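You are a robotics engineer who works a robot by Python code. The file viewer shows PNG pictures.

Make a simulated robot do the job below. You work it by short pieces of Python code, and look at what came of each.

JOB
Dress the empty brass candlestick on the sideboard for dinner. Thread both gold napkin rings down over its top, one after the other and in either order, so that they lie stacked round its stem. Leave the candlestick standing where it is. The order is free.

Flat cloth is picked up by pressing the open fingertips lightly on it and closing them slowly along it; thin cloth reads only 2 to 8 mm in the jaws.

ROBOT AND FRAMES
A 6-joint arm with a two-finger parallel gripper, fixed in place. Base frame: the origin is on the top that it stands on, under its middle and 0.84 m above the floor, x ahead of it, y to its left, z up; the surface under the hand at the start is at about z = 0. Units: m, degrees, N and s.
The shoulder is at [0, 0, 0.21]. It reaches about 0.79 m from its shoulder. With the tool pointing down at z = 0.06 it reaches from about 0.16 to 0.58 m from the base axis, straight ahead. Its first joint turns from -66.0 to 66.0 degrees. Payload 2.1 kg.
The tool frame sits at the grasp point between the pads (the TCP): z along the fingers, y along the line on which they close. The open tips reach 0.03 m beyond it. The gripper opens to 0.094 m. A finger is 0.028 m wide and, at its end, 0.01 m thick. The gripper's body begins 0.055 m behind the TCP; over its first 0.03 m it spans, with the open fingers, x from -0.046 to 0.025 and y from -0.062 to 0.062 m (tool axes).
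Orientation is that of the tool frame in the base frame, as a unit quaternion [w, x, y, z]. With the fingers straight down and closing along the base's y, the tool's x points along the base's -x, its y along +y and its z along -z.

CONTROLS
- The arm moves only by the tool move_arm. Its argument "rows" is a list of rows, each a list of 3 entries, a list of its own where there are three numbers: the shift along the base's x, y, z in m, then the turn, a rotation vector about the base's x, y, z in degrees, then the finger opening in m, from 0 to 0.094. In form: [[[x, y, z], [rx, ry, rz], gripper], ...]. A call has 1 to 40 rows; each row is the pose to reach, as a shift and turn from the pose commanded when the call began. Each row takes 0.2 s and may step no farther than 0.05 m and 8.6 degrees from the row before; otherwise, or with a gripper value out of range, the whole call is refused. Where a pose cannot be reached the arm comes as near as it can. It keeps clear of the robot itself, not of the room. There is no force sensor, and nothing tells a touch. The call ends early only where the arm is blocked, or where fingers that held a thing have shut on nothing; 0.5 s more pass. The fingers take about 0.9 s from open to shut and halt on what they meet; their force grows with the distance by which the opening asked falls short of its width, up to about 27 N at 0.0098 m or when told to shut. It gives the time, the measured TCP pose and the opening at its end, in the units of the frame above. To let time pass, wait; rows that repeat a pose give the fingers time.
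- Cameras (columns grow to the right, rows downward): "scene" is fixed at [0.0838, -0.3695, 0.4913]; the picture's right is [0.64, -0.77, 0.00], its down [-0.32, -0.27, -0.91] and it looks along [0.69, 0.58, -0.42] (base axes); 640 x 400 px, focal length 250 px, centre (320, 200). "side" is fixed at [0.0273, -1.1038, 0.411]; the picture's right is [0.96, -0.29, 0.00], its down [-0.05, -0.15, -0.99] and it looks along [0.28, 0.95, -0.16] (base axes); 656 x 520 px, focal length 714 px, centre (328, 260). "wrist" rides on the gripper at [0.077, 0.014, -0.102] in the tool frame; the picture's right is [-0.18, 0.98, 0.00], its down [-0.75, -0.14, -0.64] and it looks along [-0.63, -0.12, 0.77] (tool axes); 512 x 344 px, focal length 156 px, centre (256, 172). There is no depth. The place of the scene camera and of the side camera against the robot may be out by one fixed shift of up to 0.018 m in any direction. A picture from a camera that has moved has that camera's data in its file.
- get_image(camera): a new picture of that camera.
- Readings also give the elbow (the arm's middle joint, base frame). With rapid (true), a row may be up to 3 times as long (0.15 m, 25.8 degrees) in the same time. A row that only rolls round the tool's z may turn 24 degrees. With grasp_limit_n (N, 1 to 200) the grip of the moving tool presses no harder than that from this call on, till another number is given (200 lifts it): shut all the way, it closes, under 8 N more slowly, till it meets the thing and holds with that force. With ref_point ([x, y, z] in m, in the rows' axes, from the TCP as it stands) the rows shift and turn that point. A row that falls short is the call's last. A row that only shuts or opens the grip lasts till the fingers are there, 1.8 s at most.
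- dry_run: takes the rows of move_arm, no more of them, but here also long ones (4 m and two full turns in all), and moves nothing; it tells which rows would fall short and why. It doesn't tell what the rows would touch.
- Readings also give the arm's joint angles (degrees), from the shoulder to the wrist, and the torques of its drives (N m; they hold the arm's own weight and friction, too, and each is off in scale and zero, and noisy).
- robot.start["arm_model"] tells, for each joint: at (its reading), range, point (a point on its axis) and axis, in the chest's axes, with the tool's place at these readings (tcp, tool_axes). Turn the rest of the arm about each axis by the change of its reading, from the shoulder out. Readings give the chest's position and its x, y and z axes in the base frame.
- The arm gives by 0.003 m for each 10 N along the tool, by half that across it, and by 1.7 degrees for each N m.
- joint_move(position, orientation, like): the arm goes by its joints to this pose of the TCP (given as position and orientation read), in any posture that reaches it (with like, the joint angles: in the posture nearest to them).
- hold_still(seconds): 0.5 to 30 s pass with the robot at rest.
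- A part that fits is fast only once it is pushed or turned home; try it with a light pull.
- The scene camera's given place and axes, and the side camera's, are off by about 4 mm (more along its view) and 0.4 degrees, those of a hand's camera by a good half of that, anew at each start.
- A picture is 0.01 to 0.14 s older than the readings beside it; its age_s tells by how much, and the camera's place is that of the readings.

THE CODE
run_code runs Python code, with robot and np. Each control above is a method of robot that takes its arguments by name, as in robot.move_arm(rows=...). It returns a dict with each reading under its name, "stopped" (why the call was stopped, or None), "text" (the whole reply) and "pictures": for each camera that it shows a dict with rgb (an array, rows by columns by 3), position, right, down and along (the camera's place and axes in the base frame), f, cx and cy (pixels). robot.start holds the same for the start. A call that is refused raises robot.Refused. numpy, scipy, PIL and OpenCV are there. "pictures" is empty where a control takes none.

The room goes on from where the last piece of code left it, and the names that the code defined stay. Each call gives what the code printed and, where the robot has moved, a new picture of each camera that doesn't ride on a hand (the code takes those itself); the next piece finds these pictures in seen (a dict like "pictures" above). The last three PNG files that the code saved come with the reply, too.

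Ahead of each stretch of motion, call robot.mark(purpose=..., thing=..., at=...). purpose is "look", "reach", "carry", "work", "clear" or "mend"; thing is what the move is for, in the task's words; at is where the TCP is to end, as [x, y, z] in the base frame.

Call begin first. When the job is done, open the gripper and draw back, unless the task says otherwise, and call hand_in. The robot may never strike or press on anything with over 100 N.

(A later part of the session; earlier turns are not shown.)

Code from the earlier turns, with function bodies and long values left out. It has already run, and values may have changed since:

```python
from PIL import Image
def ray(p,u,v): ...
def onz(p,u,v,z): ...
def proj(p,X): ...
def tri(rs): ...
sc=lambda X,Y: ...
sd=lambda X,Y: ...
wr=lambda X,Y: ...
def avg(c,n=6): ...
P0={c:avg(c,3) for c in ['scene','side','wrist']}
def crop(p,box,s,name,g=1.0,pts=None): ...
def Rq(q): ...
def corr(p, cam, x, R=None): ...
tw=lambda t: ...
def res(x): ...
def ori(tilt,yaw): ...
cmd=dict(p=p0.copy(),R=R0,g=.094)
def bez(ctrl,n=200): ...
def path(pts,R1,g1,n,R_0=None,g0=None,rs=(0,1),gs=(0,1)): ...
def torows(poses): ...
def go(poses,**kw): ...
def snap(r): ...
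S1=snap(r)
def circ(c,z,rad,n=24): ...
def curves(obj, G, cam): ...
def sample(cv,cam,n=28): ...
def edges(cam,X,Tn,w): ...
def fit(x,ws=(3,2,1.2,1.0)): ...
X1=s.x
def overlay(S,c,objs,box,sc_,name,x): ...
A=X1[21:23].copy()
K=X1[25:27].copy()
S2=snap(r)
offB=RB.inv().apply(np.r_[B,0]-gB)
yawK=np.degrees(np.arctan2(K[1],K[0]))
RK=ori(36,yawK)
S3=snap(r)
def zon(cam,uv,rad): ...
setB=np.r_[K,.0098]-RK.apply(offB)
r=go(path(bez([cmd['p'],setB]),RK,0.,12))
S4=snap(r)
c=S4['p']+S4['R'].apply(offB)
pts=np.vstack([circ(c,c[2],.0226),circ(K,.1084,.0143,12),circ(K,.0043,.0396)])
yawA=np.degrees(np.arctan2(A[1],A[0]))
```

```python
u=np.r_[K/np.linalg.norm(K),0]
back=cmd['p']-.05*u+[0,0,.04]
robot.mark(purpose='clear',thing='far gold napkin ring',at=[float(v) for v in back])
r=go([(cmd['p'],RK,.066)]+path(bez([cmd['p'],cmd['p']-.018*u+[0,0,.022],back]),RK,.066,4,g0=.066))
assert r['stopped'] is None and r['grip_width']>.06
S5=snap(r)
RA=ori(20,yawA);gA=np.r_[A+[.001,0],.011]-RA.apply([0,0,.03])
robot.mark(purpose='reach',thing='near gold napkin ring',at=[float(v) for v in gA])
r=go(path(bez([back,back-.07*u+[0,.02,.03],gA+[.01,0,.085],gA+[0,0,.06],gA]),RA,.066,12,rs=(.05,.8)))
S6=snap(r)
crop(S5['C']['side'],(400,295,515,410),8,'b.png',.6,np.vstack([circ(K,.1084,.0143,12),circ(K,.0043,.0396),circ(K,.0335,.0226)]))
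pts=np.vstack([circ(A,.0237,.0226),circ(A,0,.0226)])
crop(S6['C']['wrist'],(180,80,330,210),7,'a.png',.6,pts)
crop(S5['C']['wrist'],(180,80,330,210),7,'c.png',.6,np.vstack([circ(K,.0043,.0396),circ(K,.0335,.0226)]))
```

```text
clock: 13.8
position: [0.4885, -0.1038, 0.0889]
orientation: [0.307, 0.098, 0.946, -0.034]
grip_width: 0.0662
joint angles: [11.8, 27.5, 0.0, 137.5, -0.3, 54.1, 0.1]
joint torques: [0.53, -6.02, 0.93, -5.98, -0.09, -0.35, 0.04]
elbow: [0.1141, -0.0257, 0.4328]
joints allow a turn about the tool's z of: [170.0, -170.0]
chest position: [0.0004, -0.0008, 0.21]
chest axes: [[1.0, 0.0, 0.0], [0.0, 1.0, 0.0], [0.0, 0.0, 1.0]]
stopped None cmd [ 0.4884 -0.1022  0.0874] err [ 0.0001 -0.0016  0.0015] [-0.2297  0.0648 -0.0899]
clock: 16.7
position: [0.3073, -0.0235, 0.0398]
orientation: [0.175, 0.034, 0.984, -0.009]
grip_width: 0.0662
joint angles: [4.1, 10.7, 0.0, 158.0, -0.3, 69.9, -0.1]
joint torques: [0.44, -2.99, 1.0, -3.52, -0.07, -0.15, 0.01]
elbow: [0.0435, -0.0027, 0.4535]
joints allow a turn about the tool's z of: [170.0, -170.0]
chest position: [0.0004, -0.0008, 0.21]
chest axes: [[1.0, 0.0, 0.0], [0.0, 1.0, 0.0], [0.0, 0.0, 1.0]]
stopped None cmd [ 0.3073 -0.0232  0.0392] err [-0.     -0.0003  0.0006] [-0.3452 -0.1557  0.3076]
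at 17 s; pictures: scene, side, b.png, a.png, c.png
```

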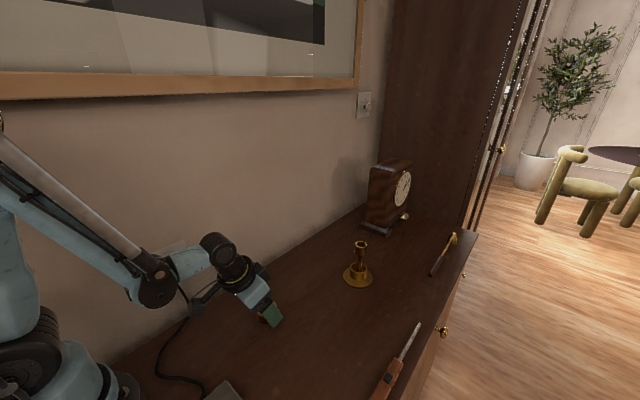

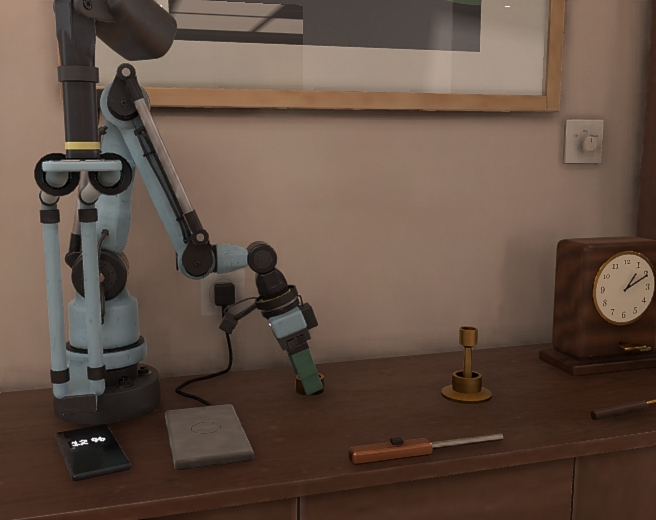

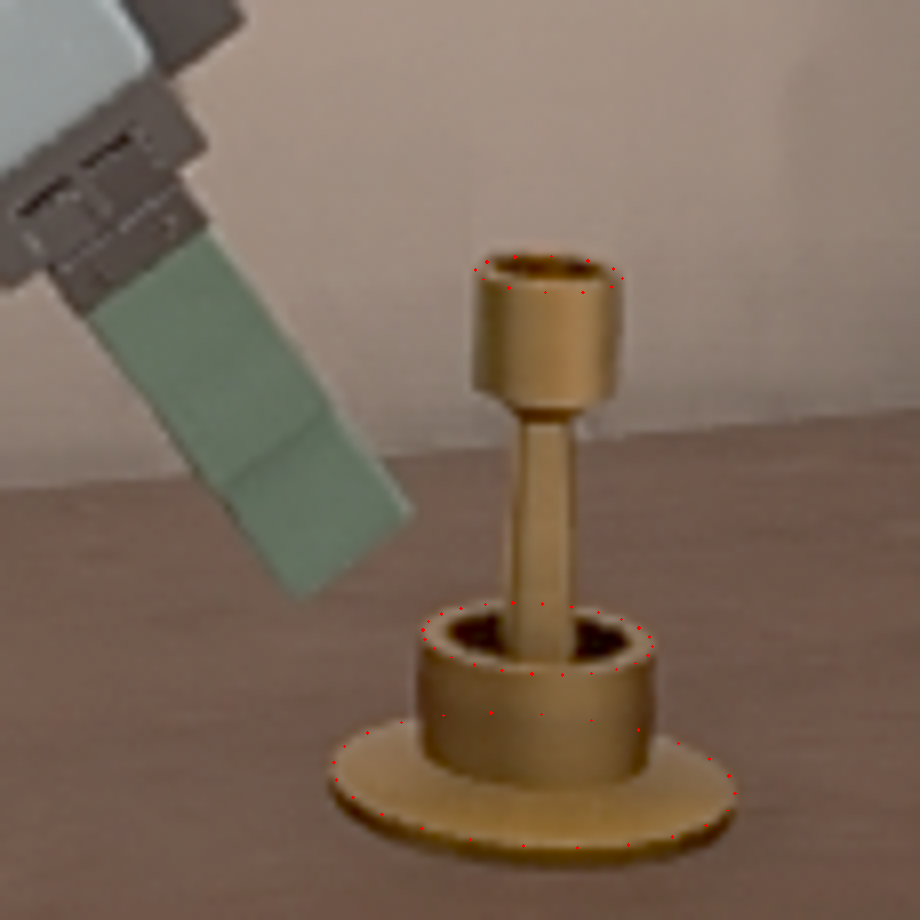

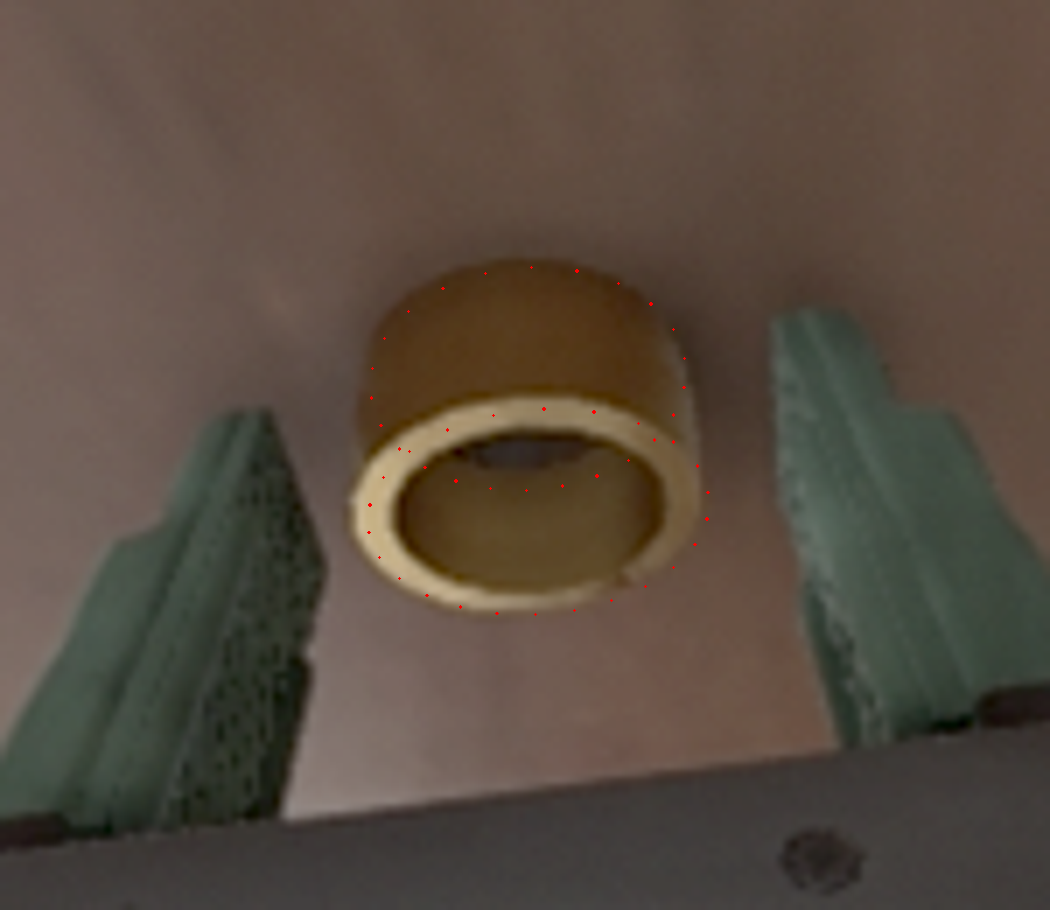

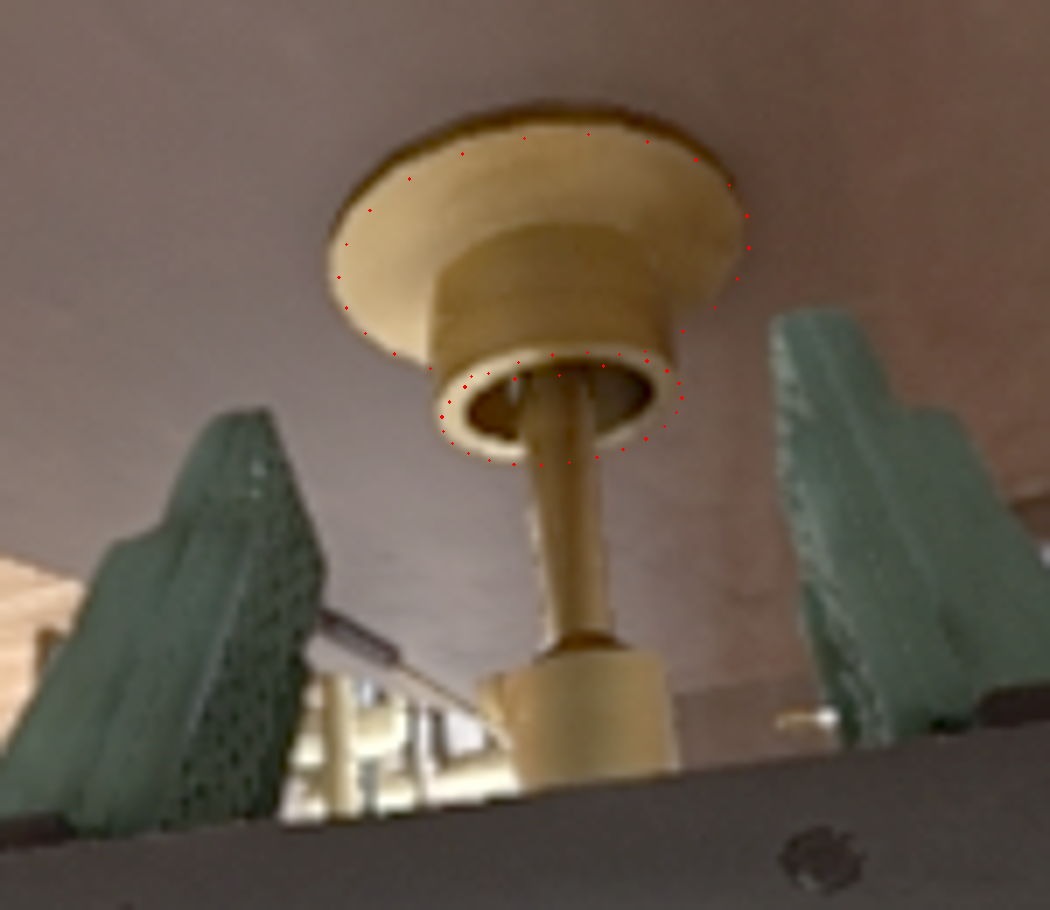

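```python
r=go([(gA,RA,0.)])
assert .037<r['grip_width']<.046
offA=RA.inv().apply(np.r_[A+[-.0008,0],0]-gA)
RK2=ori(20,yawK)
hov=np.r_[K,.118]-RK2.apply(offA)
ps=path(bez([gA,gA+[0,0,.09],gA+[.06,-.02,.15],hov+[-.025,.008,.04],hov]),RK2,0.,13,rs=(.1,.9))
for p,R,g in ps:
    c=p+R.apply(offA)
    assert c[2]>.117 or np.linalg.norm(c[:2]-K)>.085
robot.mark(purpose='carry',thing='near gold napkin ring',at=[float(v) for v in np.r_[K,.034]-RK2.apply(offA)])
r=go(ps)
S7=snap(r)
c=cmd['p']+cmd['R'].apply(offA)
pts=np.vstack([circ(c,c[2]+.0237,.0226),circ(c,c[2],.0226),circ(K,.1084,.0143,12),circ(K,.0043,.0396)])
crop(S7['C']['wrist'],(190,60,320,190),8,'a.png',.6,pts)
crop(S7['C']['side'],(425,275,515,365),11,'b.png',.6,pts)
```

```text
clock: 18.6
position: [0.3072, -0.0235, 0.0398]
orientation: [0.175, 0.034, 0.984, -0.009]
grip_width: 0.0458
joint angles: [4.1, 10.7, 0.0, 158.0, -0.3, 69.9, -0.1]
joint torques: [0.46, -3.27, 0.76, -3.91, -0.11, -0.23, 0.04]
elbow: [0.0435, -0.0027, 0.4535]
joints allow a turn about the tool's z of: [170.0, -170.0]
chest position: [0.0004, -0.0008, 0.21]
chest axes: [[1.0, 0.0, 0.0], [0.0, 1.0, 0.0], [0.0, 0.0, 1.0]]
stopped None cmd [ 0.3073 -0.0232  0.0392] err [-0.0001 -0.0003  0.0006] [-0.3452 -0.1557  0.3076]
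clock: 21.7
position: [0.5448, -0.1149, 0.1586]
orientation: [0.173, 0.099, 0.98, -0.021]
grip_width: 0.0458
joint angles: [11.8, 36.5, 0.0, 106.0, -0.4, 69.9, -0.2]
joint torques: [0.9, -7.77, 0.9, -7.0, -0.02, -0.2, 0.03]
elbow: [0.1437, -0.0319, 0.412]
joints allow a turn about the tool's z of: [170.0, -170.0]
chest position: [0.0004, -0.0008, 0.21]
chest axes: [[1.0, 0.0, 0.0], [0.0, 1.0, 0.0], [0.0, 0.0, 1.0]]
stopped None cmd [ 0.5444 -0.1137  0.1572] err [ 0.0004 -0.0012  0.0014] [-0.4     0.0188  0.2096]
at 22 s; pictures: scene, side, a.png, b.png
```

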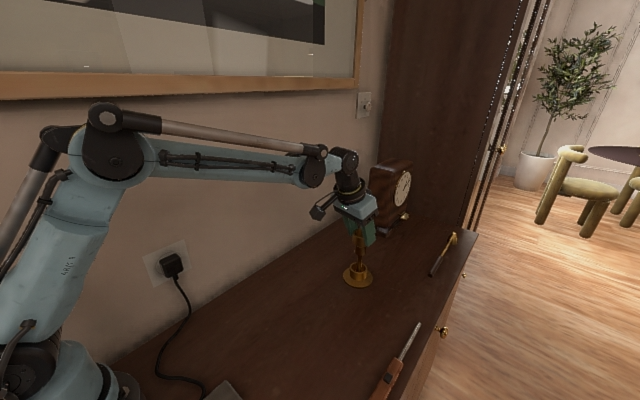

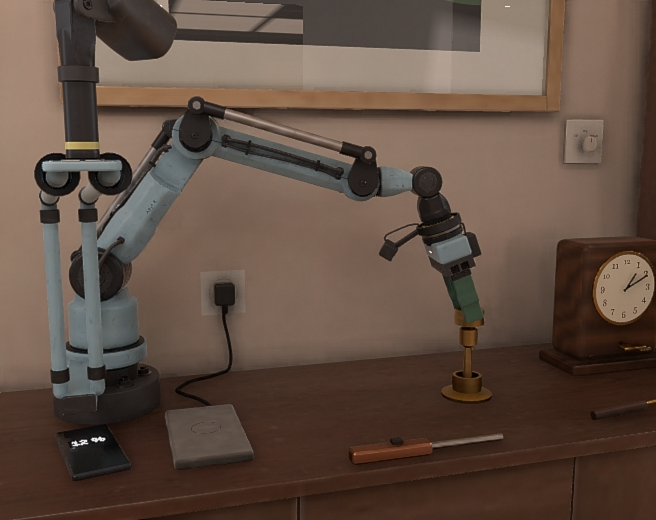

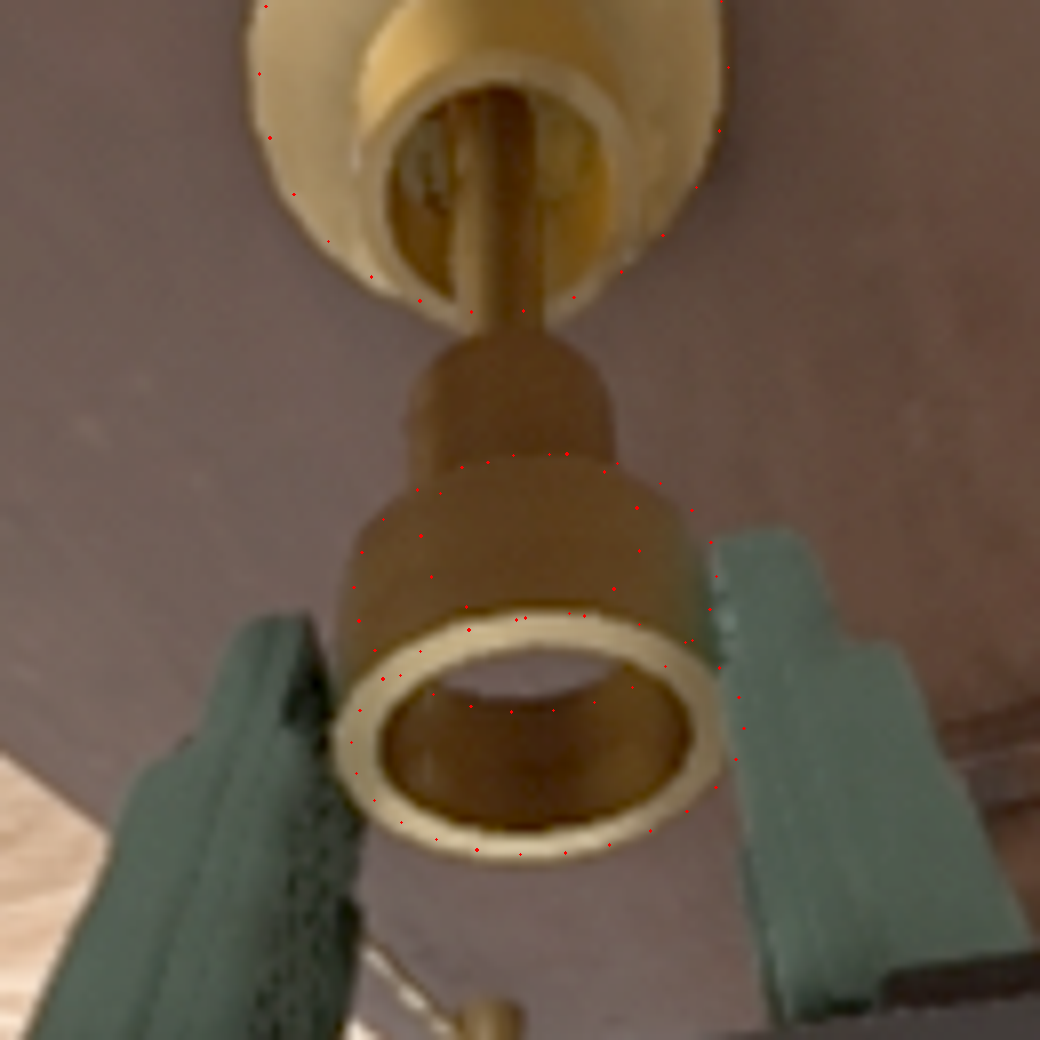

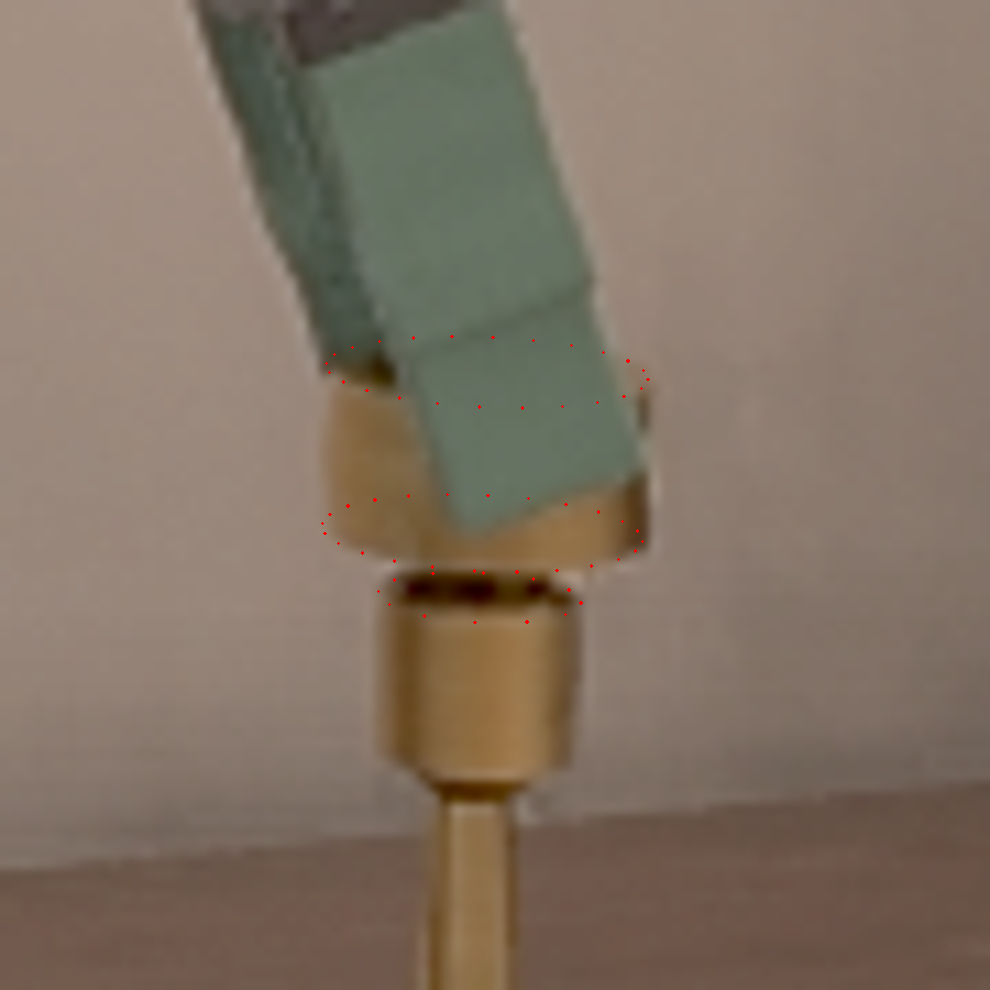

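```python
setA=np.r_[K+[-.0003,0],.0338]-RK2.apply(offA)
robot.mark(purpose='carry',thing='near gold napkin ring',at=[float(v) for v in setA])
r=go(path(bez([cmd['p'],setA]),RK2,0.,10))
S8=snap(r)
pts=np.vstack([circ(K,.1084,.0143,12),circ(K,.0043,.0396)])
crop(S8['C']['wrist'],(190,60,320,190),8,'a.png',.6,pts)
crop(S8['C']['side'],(410,300,520,410),9,'b.png',.6,pts)
```

```text
clock: 24.1
position: [0.5437, -0.1154, 0.0733]
orientation: [0.172, 0.1, 0.98, -0.021]
grip_width: 0.0458
joint angles: [11.8, 44.4, 0.0, 121.5, -0.4, 70.0, -0.1]
joint torques: [0.15, -7.54, 0.98, -6.17, -0.16, -0.18, 0.08]
elbow: [0.1708, -0.0346, 0.3886]
joints allow a turn about the tool's z of: [170.0, -170.0]
chest position: [0.0004, -0.0008, 0.21]
chest axes: [[1.0, 0.0, 0.0], [0.0, 1.0, 0.0], [0.0, 0.0, 1.0]]
stopped None cmd [ 0.5441 -0.1137  0.073 ] err [-0.0004 -0.0017  0.0003] [-0.3686  0.1289  0.0953]
at 24 s; pictures: scene, side, a.png, b.png
```

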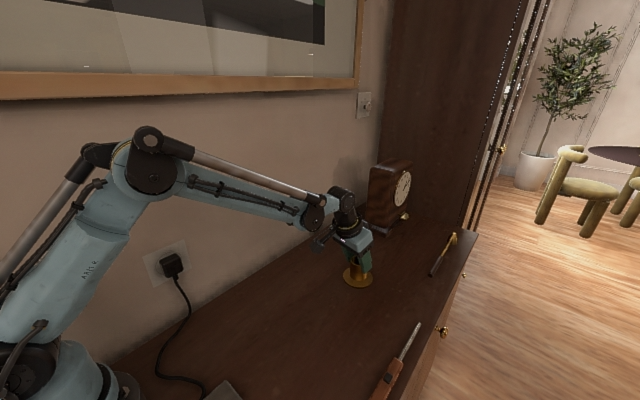

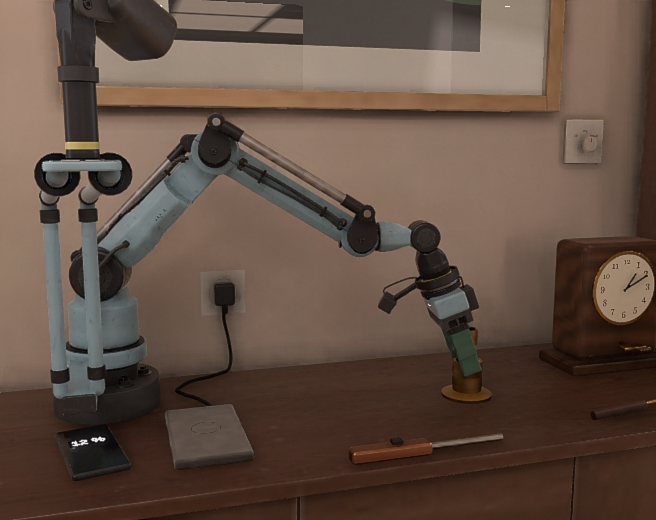

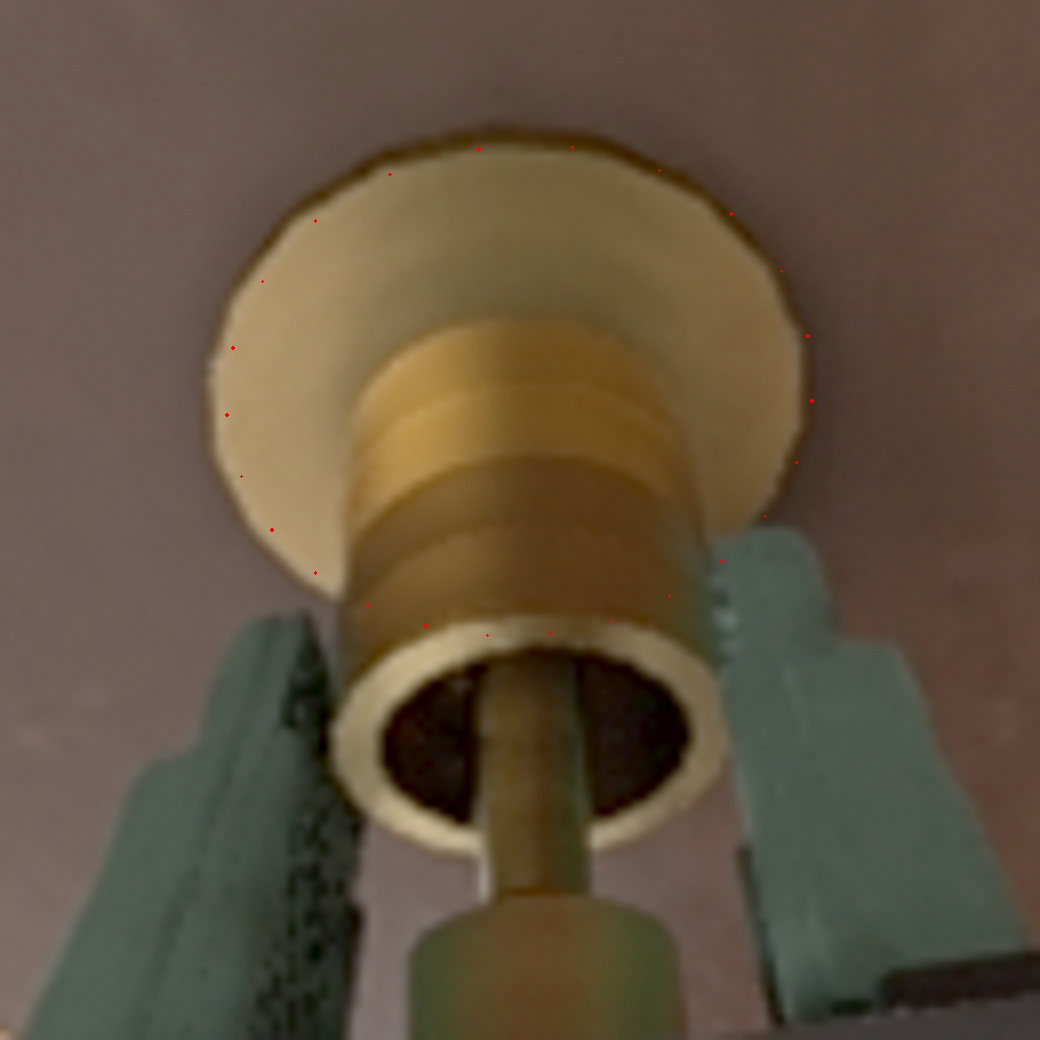

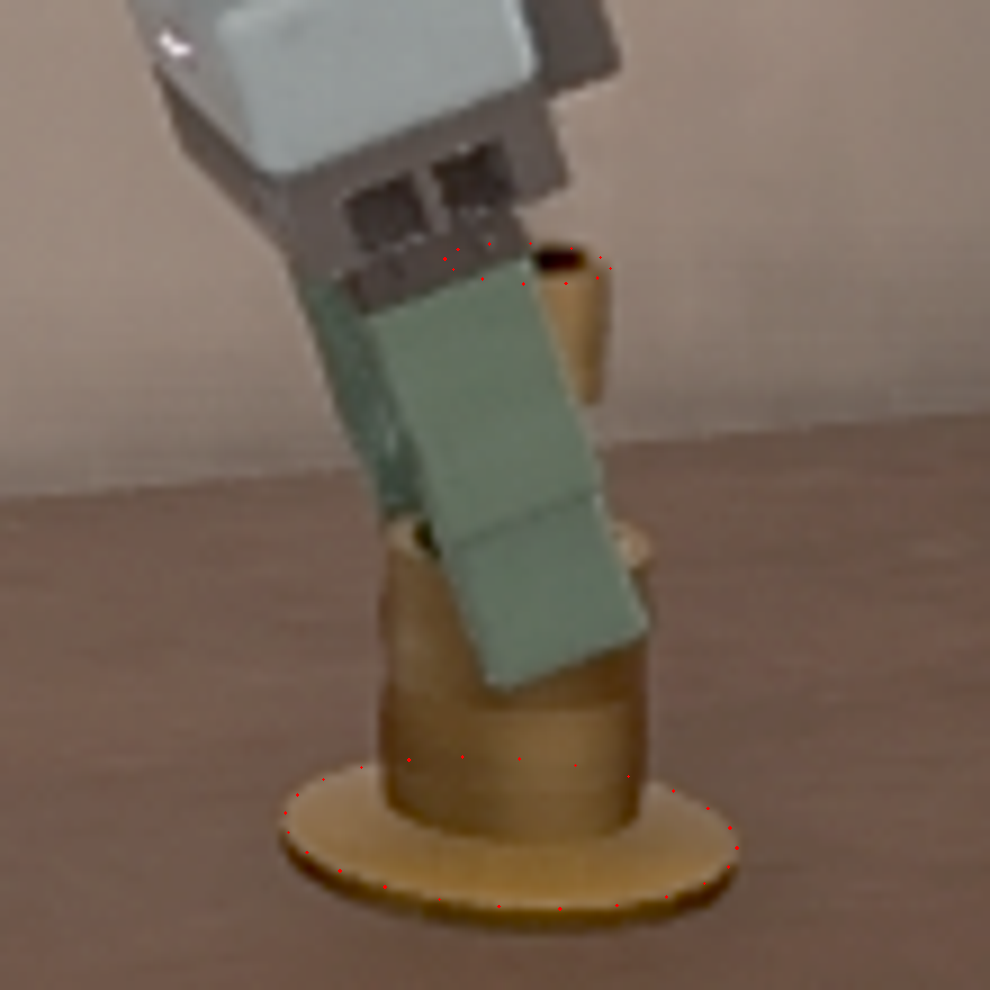

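```python
end=cmd['p']-.10*u+[0,0,.14]
robot.mark(purpose='clear',thing='near gold napkin ring',at=[float(v) for v in end])
r=go([(cmd['p'],RK2,.07)]+path(bez([cmd['p'],cmd['p']-.025*u+[0,0,.07],end]),RK2,.094,8,g0=.07,gs=(0,.4)))
S9=snap(r)
pts=np.vstack([circ(K,.1084,.0143,12),circ(K,.0043,.0396),circ(K,.0575,.0226)])
crop(S9['C']['side'],(420,315,515,410),9,'a.png',.6,pts)
crop(S9['C']['wrist'],(200,90,320,200),8,'b.png',.7)
d=np.abs(S9['P']['side']['f32']-P0['side']['f32']).max(-1)
Image.fromarray(np.clip(d*5,0,255).astype(np.uint8)).save('c.png')
```

```text
clock: 26.9
position: [0.4461, -0.0947, 0.2138]
orientation: [0.173, 0.1, 0.98, -0.022]
grip_width: 0.0938
joint angles: [11.7, 10.4, 0.0, 103.3, -0.5, 69.9, 0.0]
joint torques: [0.56, -5.15, 0.79, -7.41, -0.09, -0.15, 0.04]
elbow: [0.0431, -0.0095, 0.4557]
joints allow a turn about the tool's z of: [170.0, -170.0]
chest position: [0.0004, -0.0008, 0.21]
chest axes: [[1.0, 0.0, 0.0], [0.0, 1.0, 0.0], [0.0, 0.0, 1.0]]
stopped None cmd [ 0.4462 -0.0933  0.213 ] err [-0.0001 -0.0014  0.0008] [-0.4924  0.0283  0.0776]
at 27 s; pictures: scene, side, a.png, b.png, c.png
```

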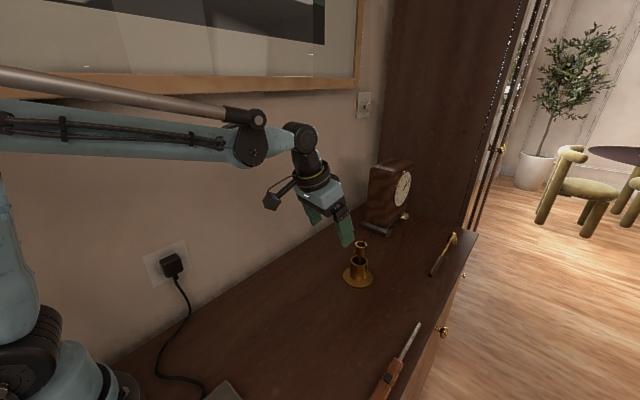

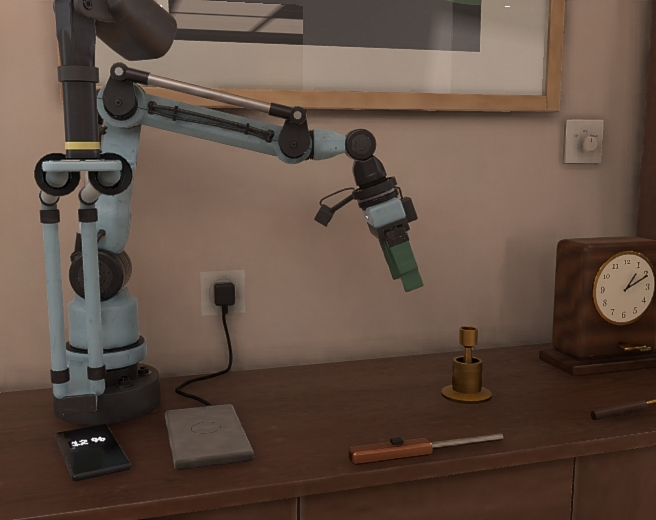

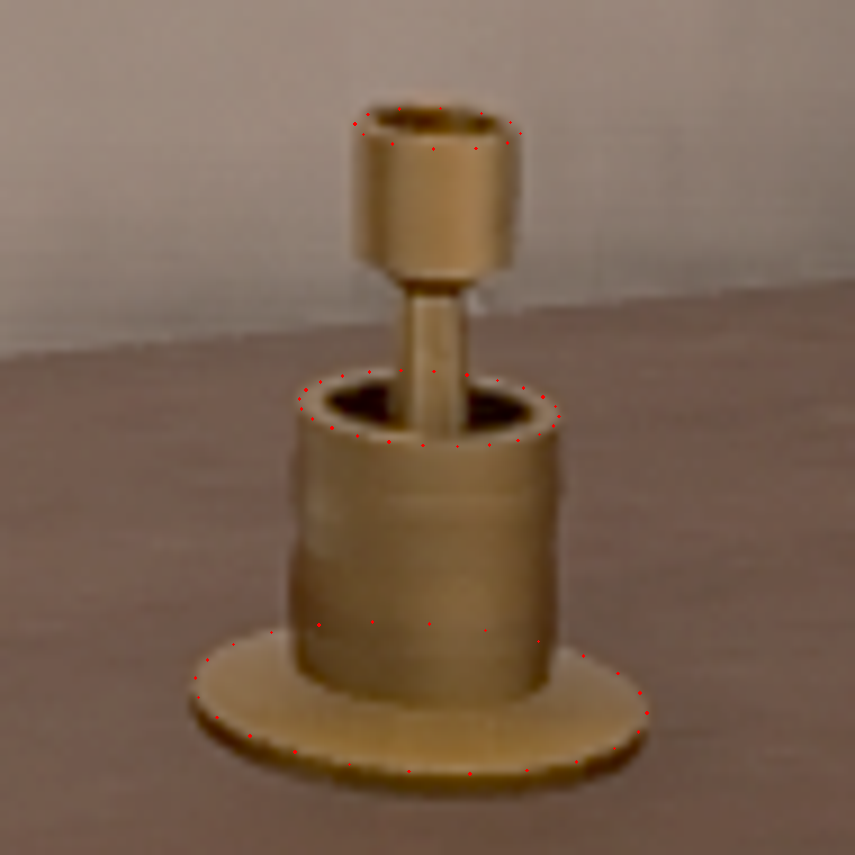

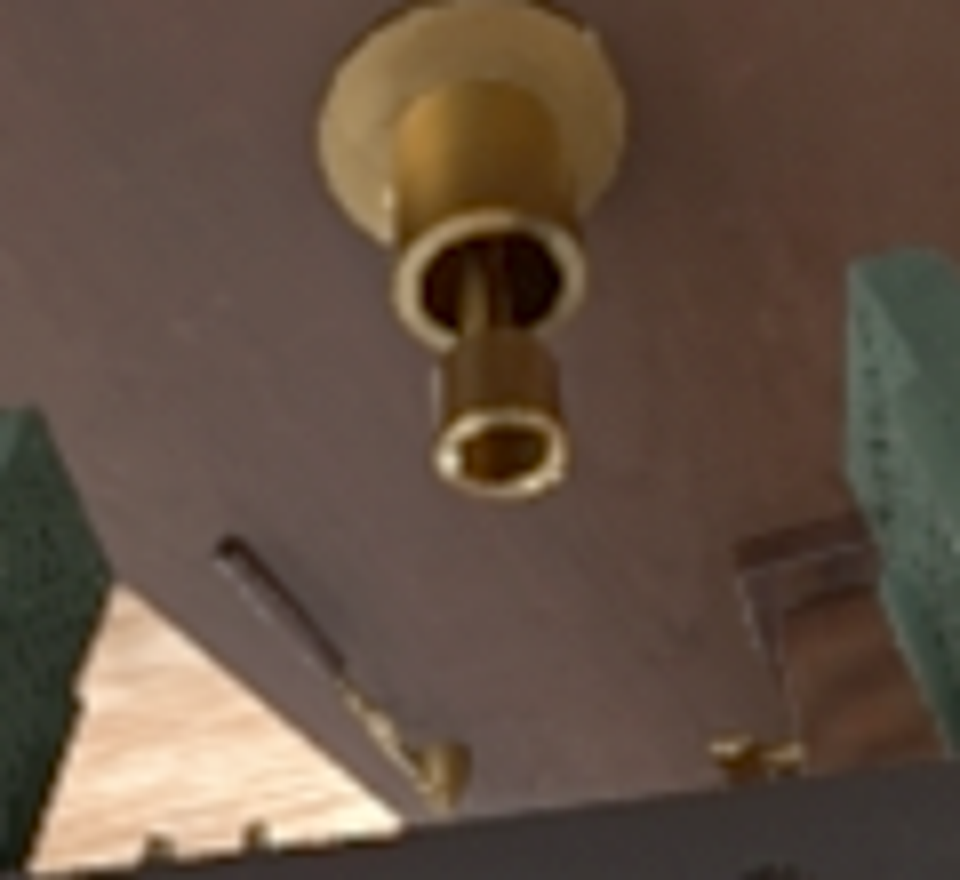

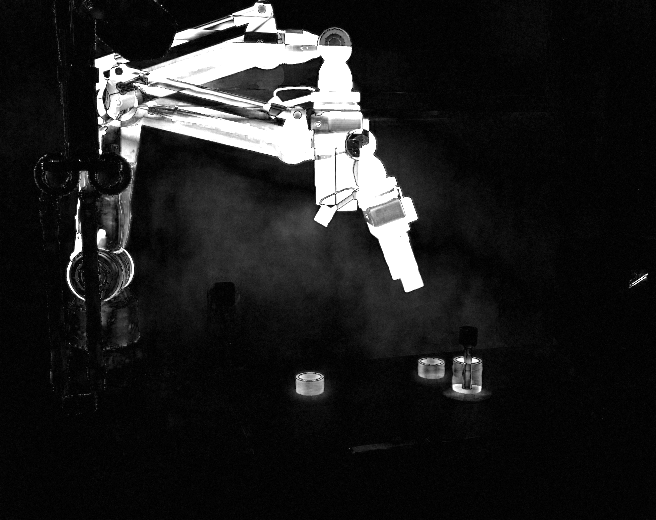

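Request:
hand_in()

```text
Handed in.
```

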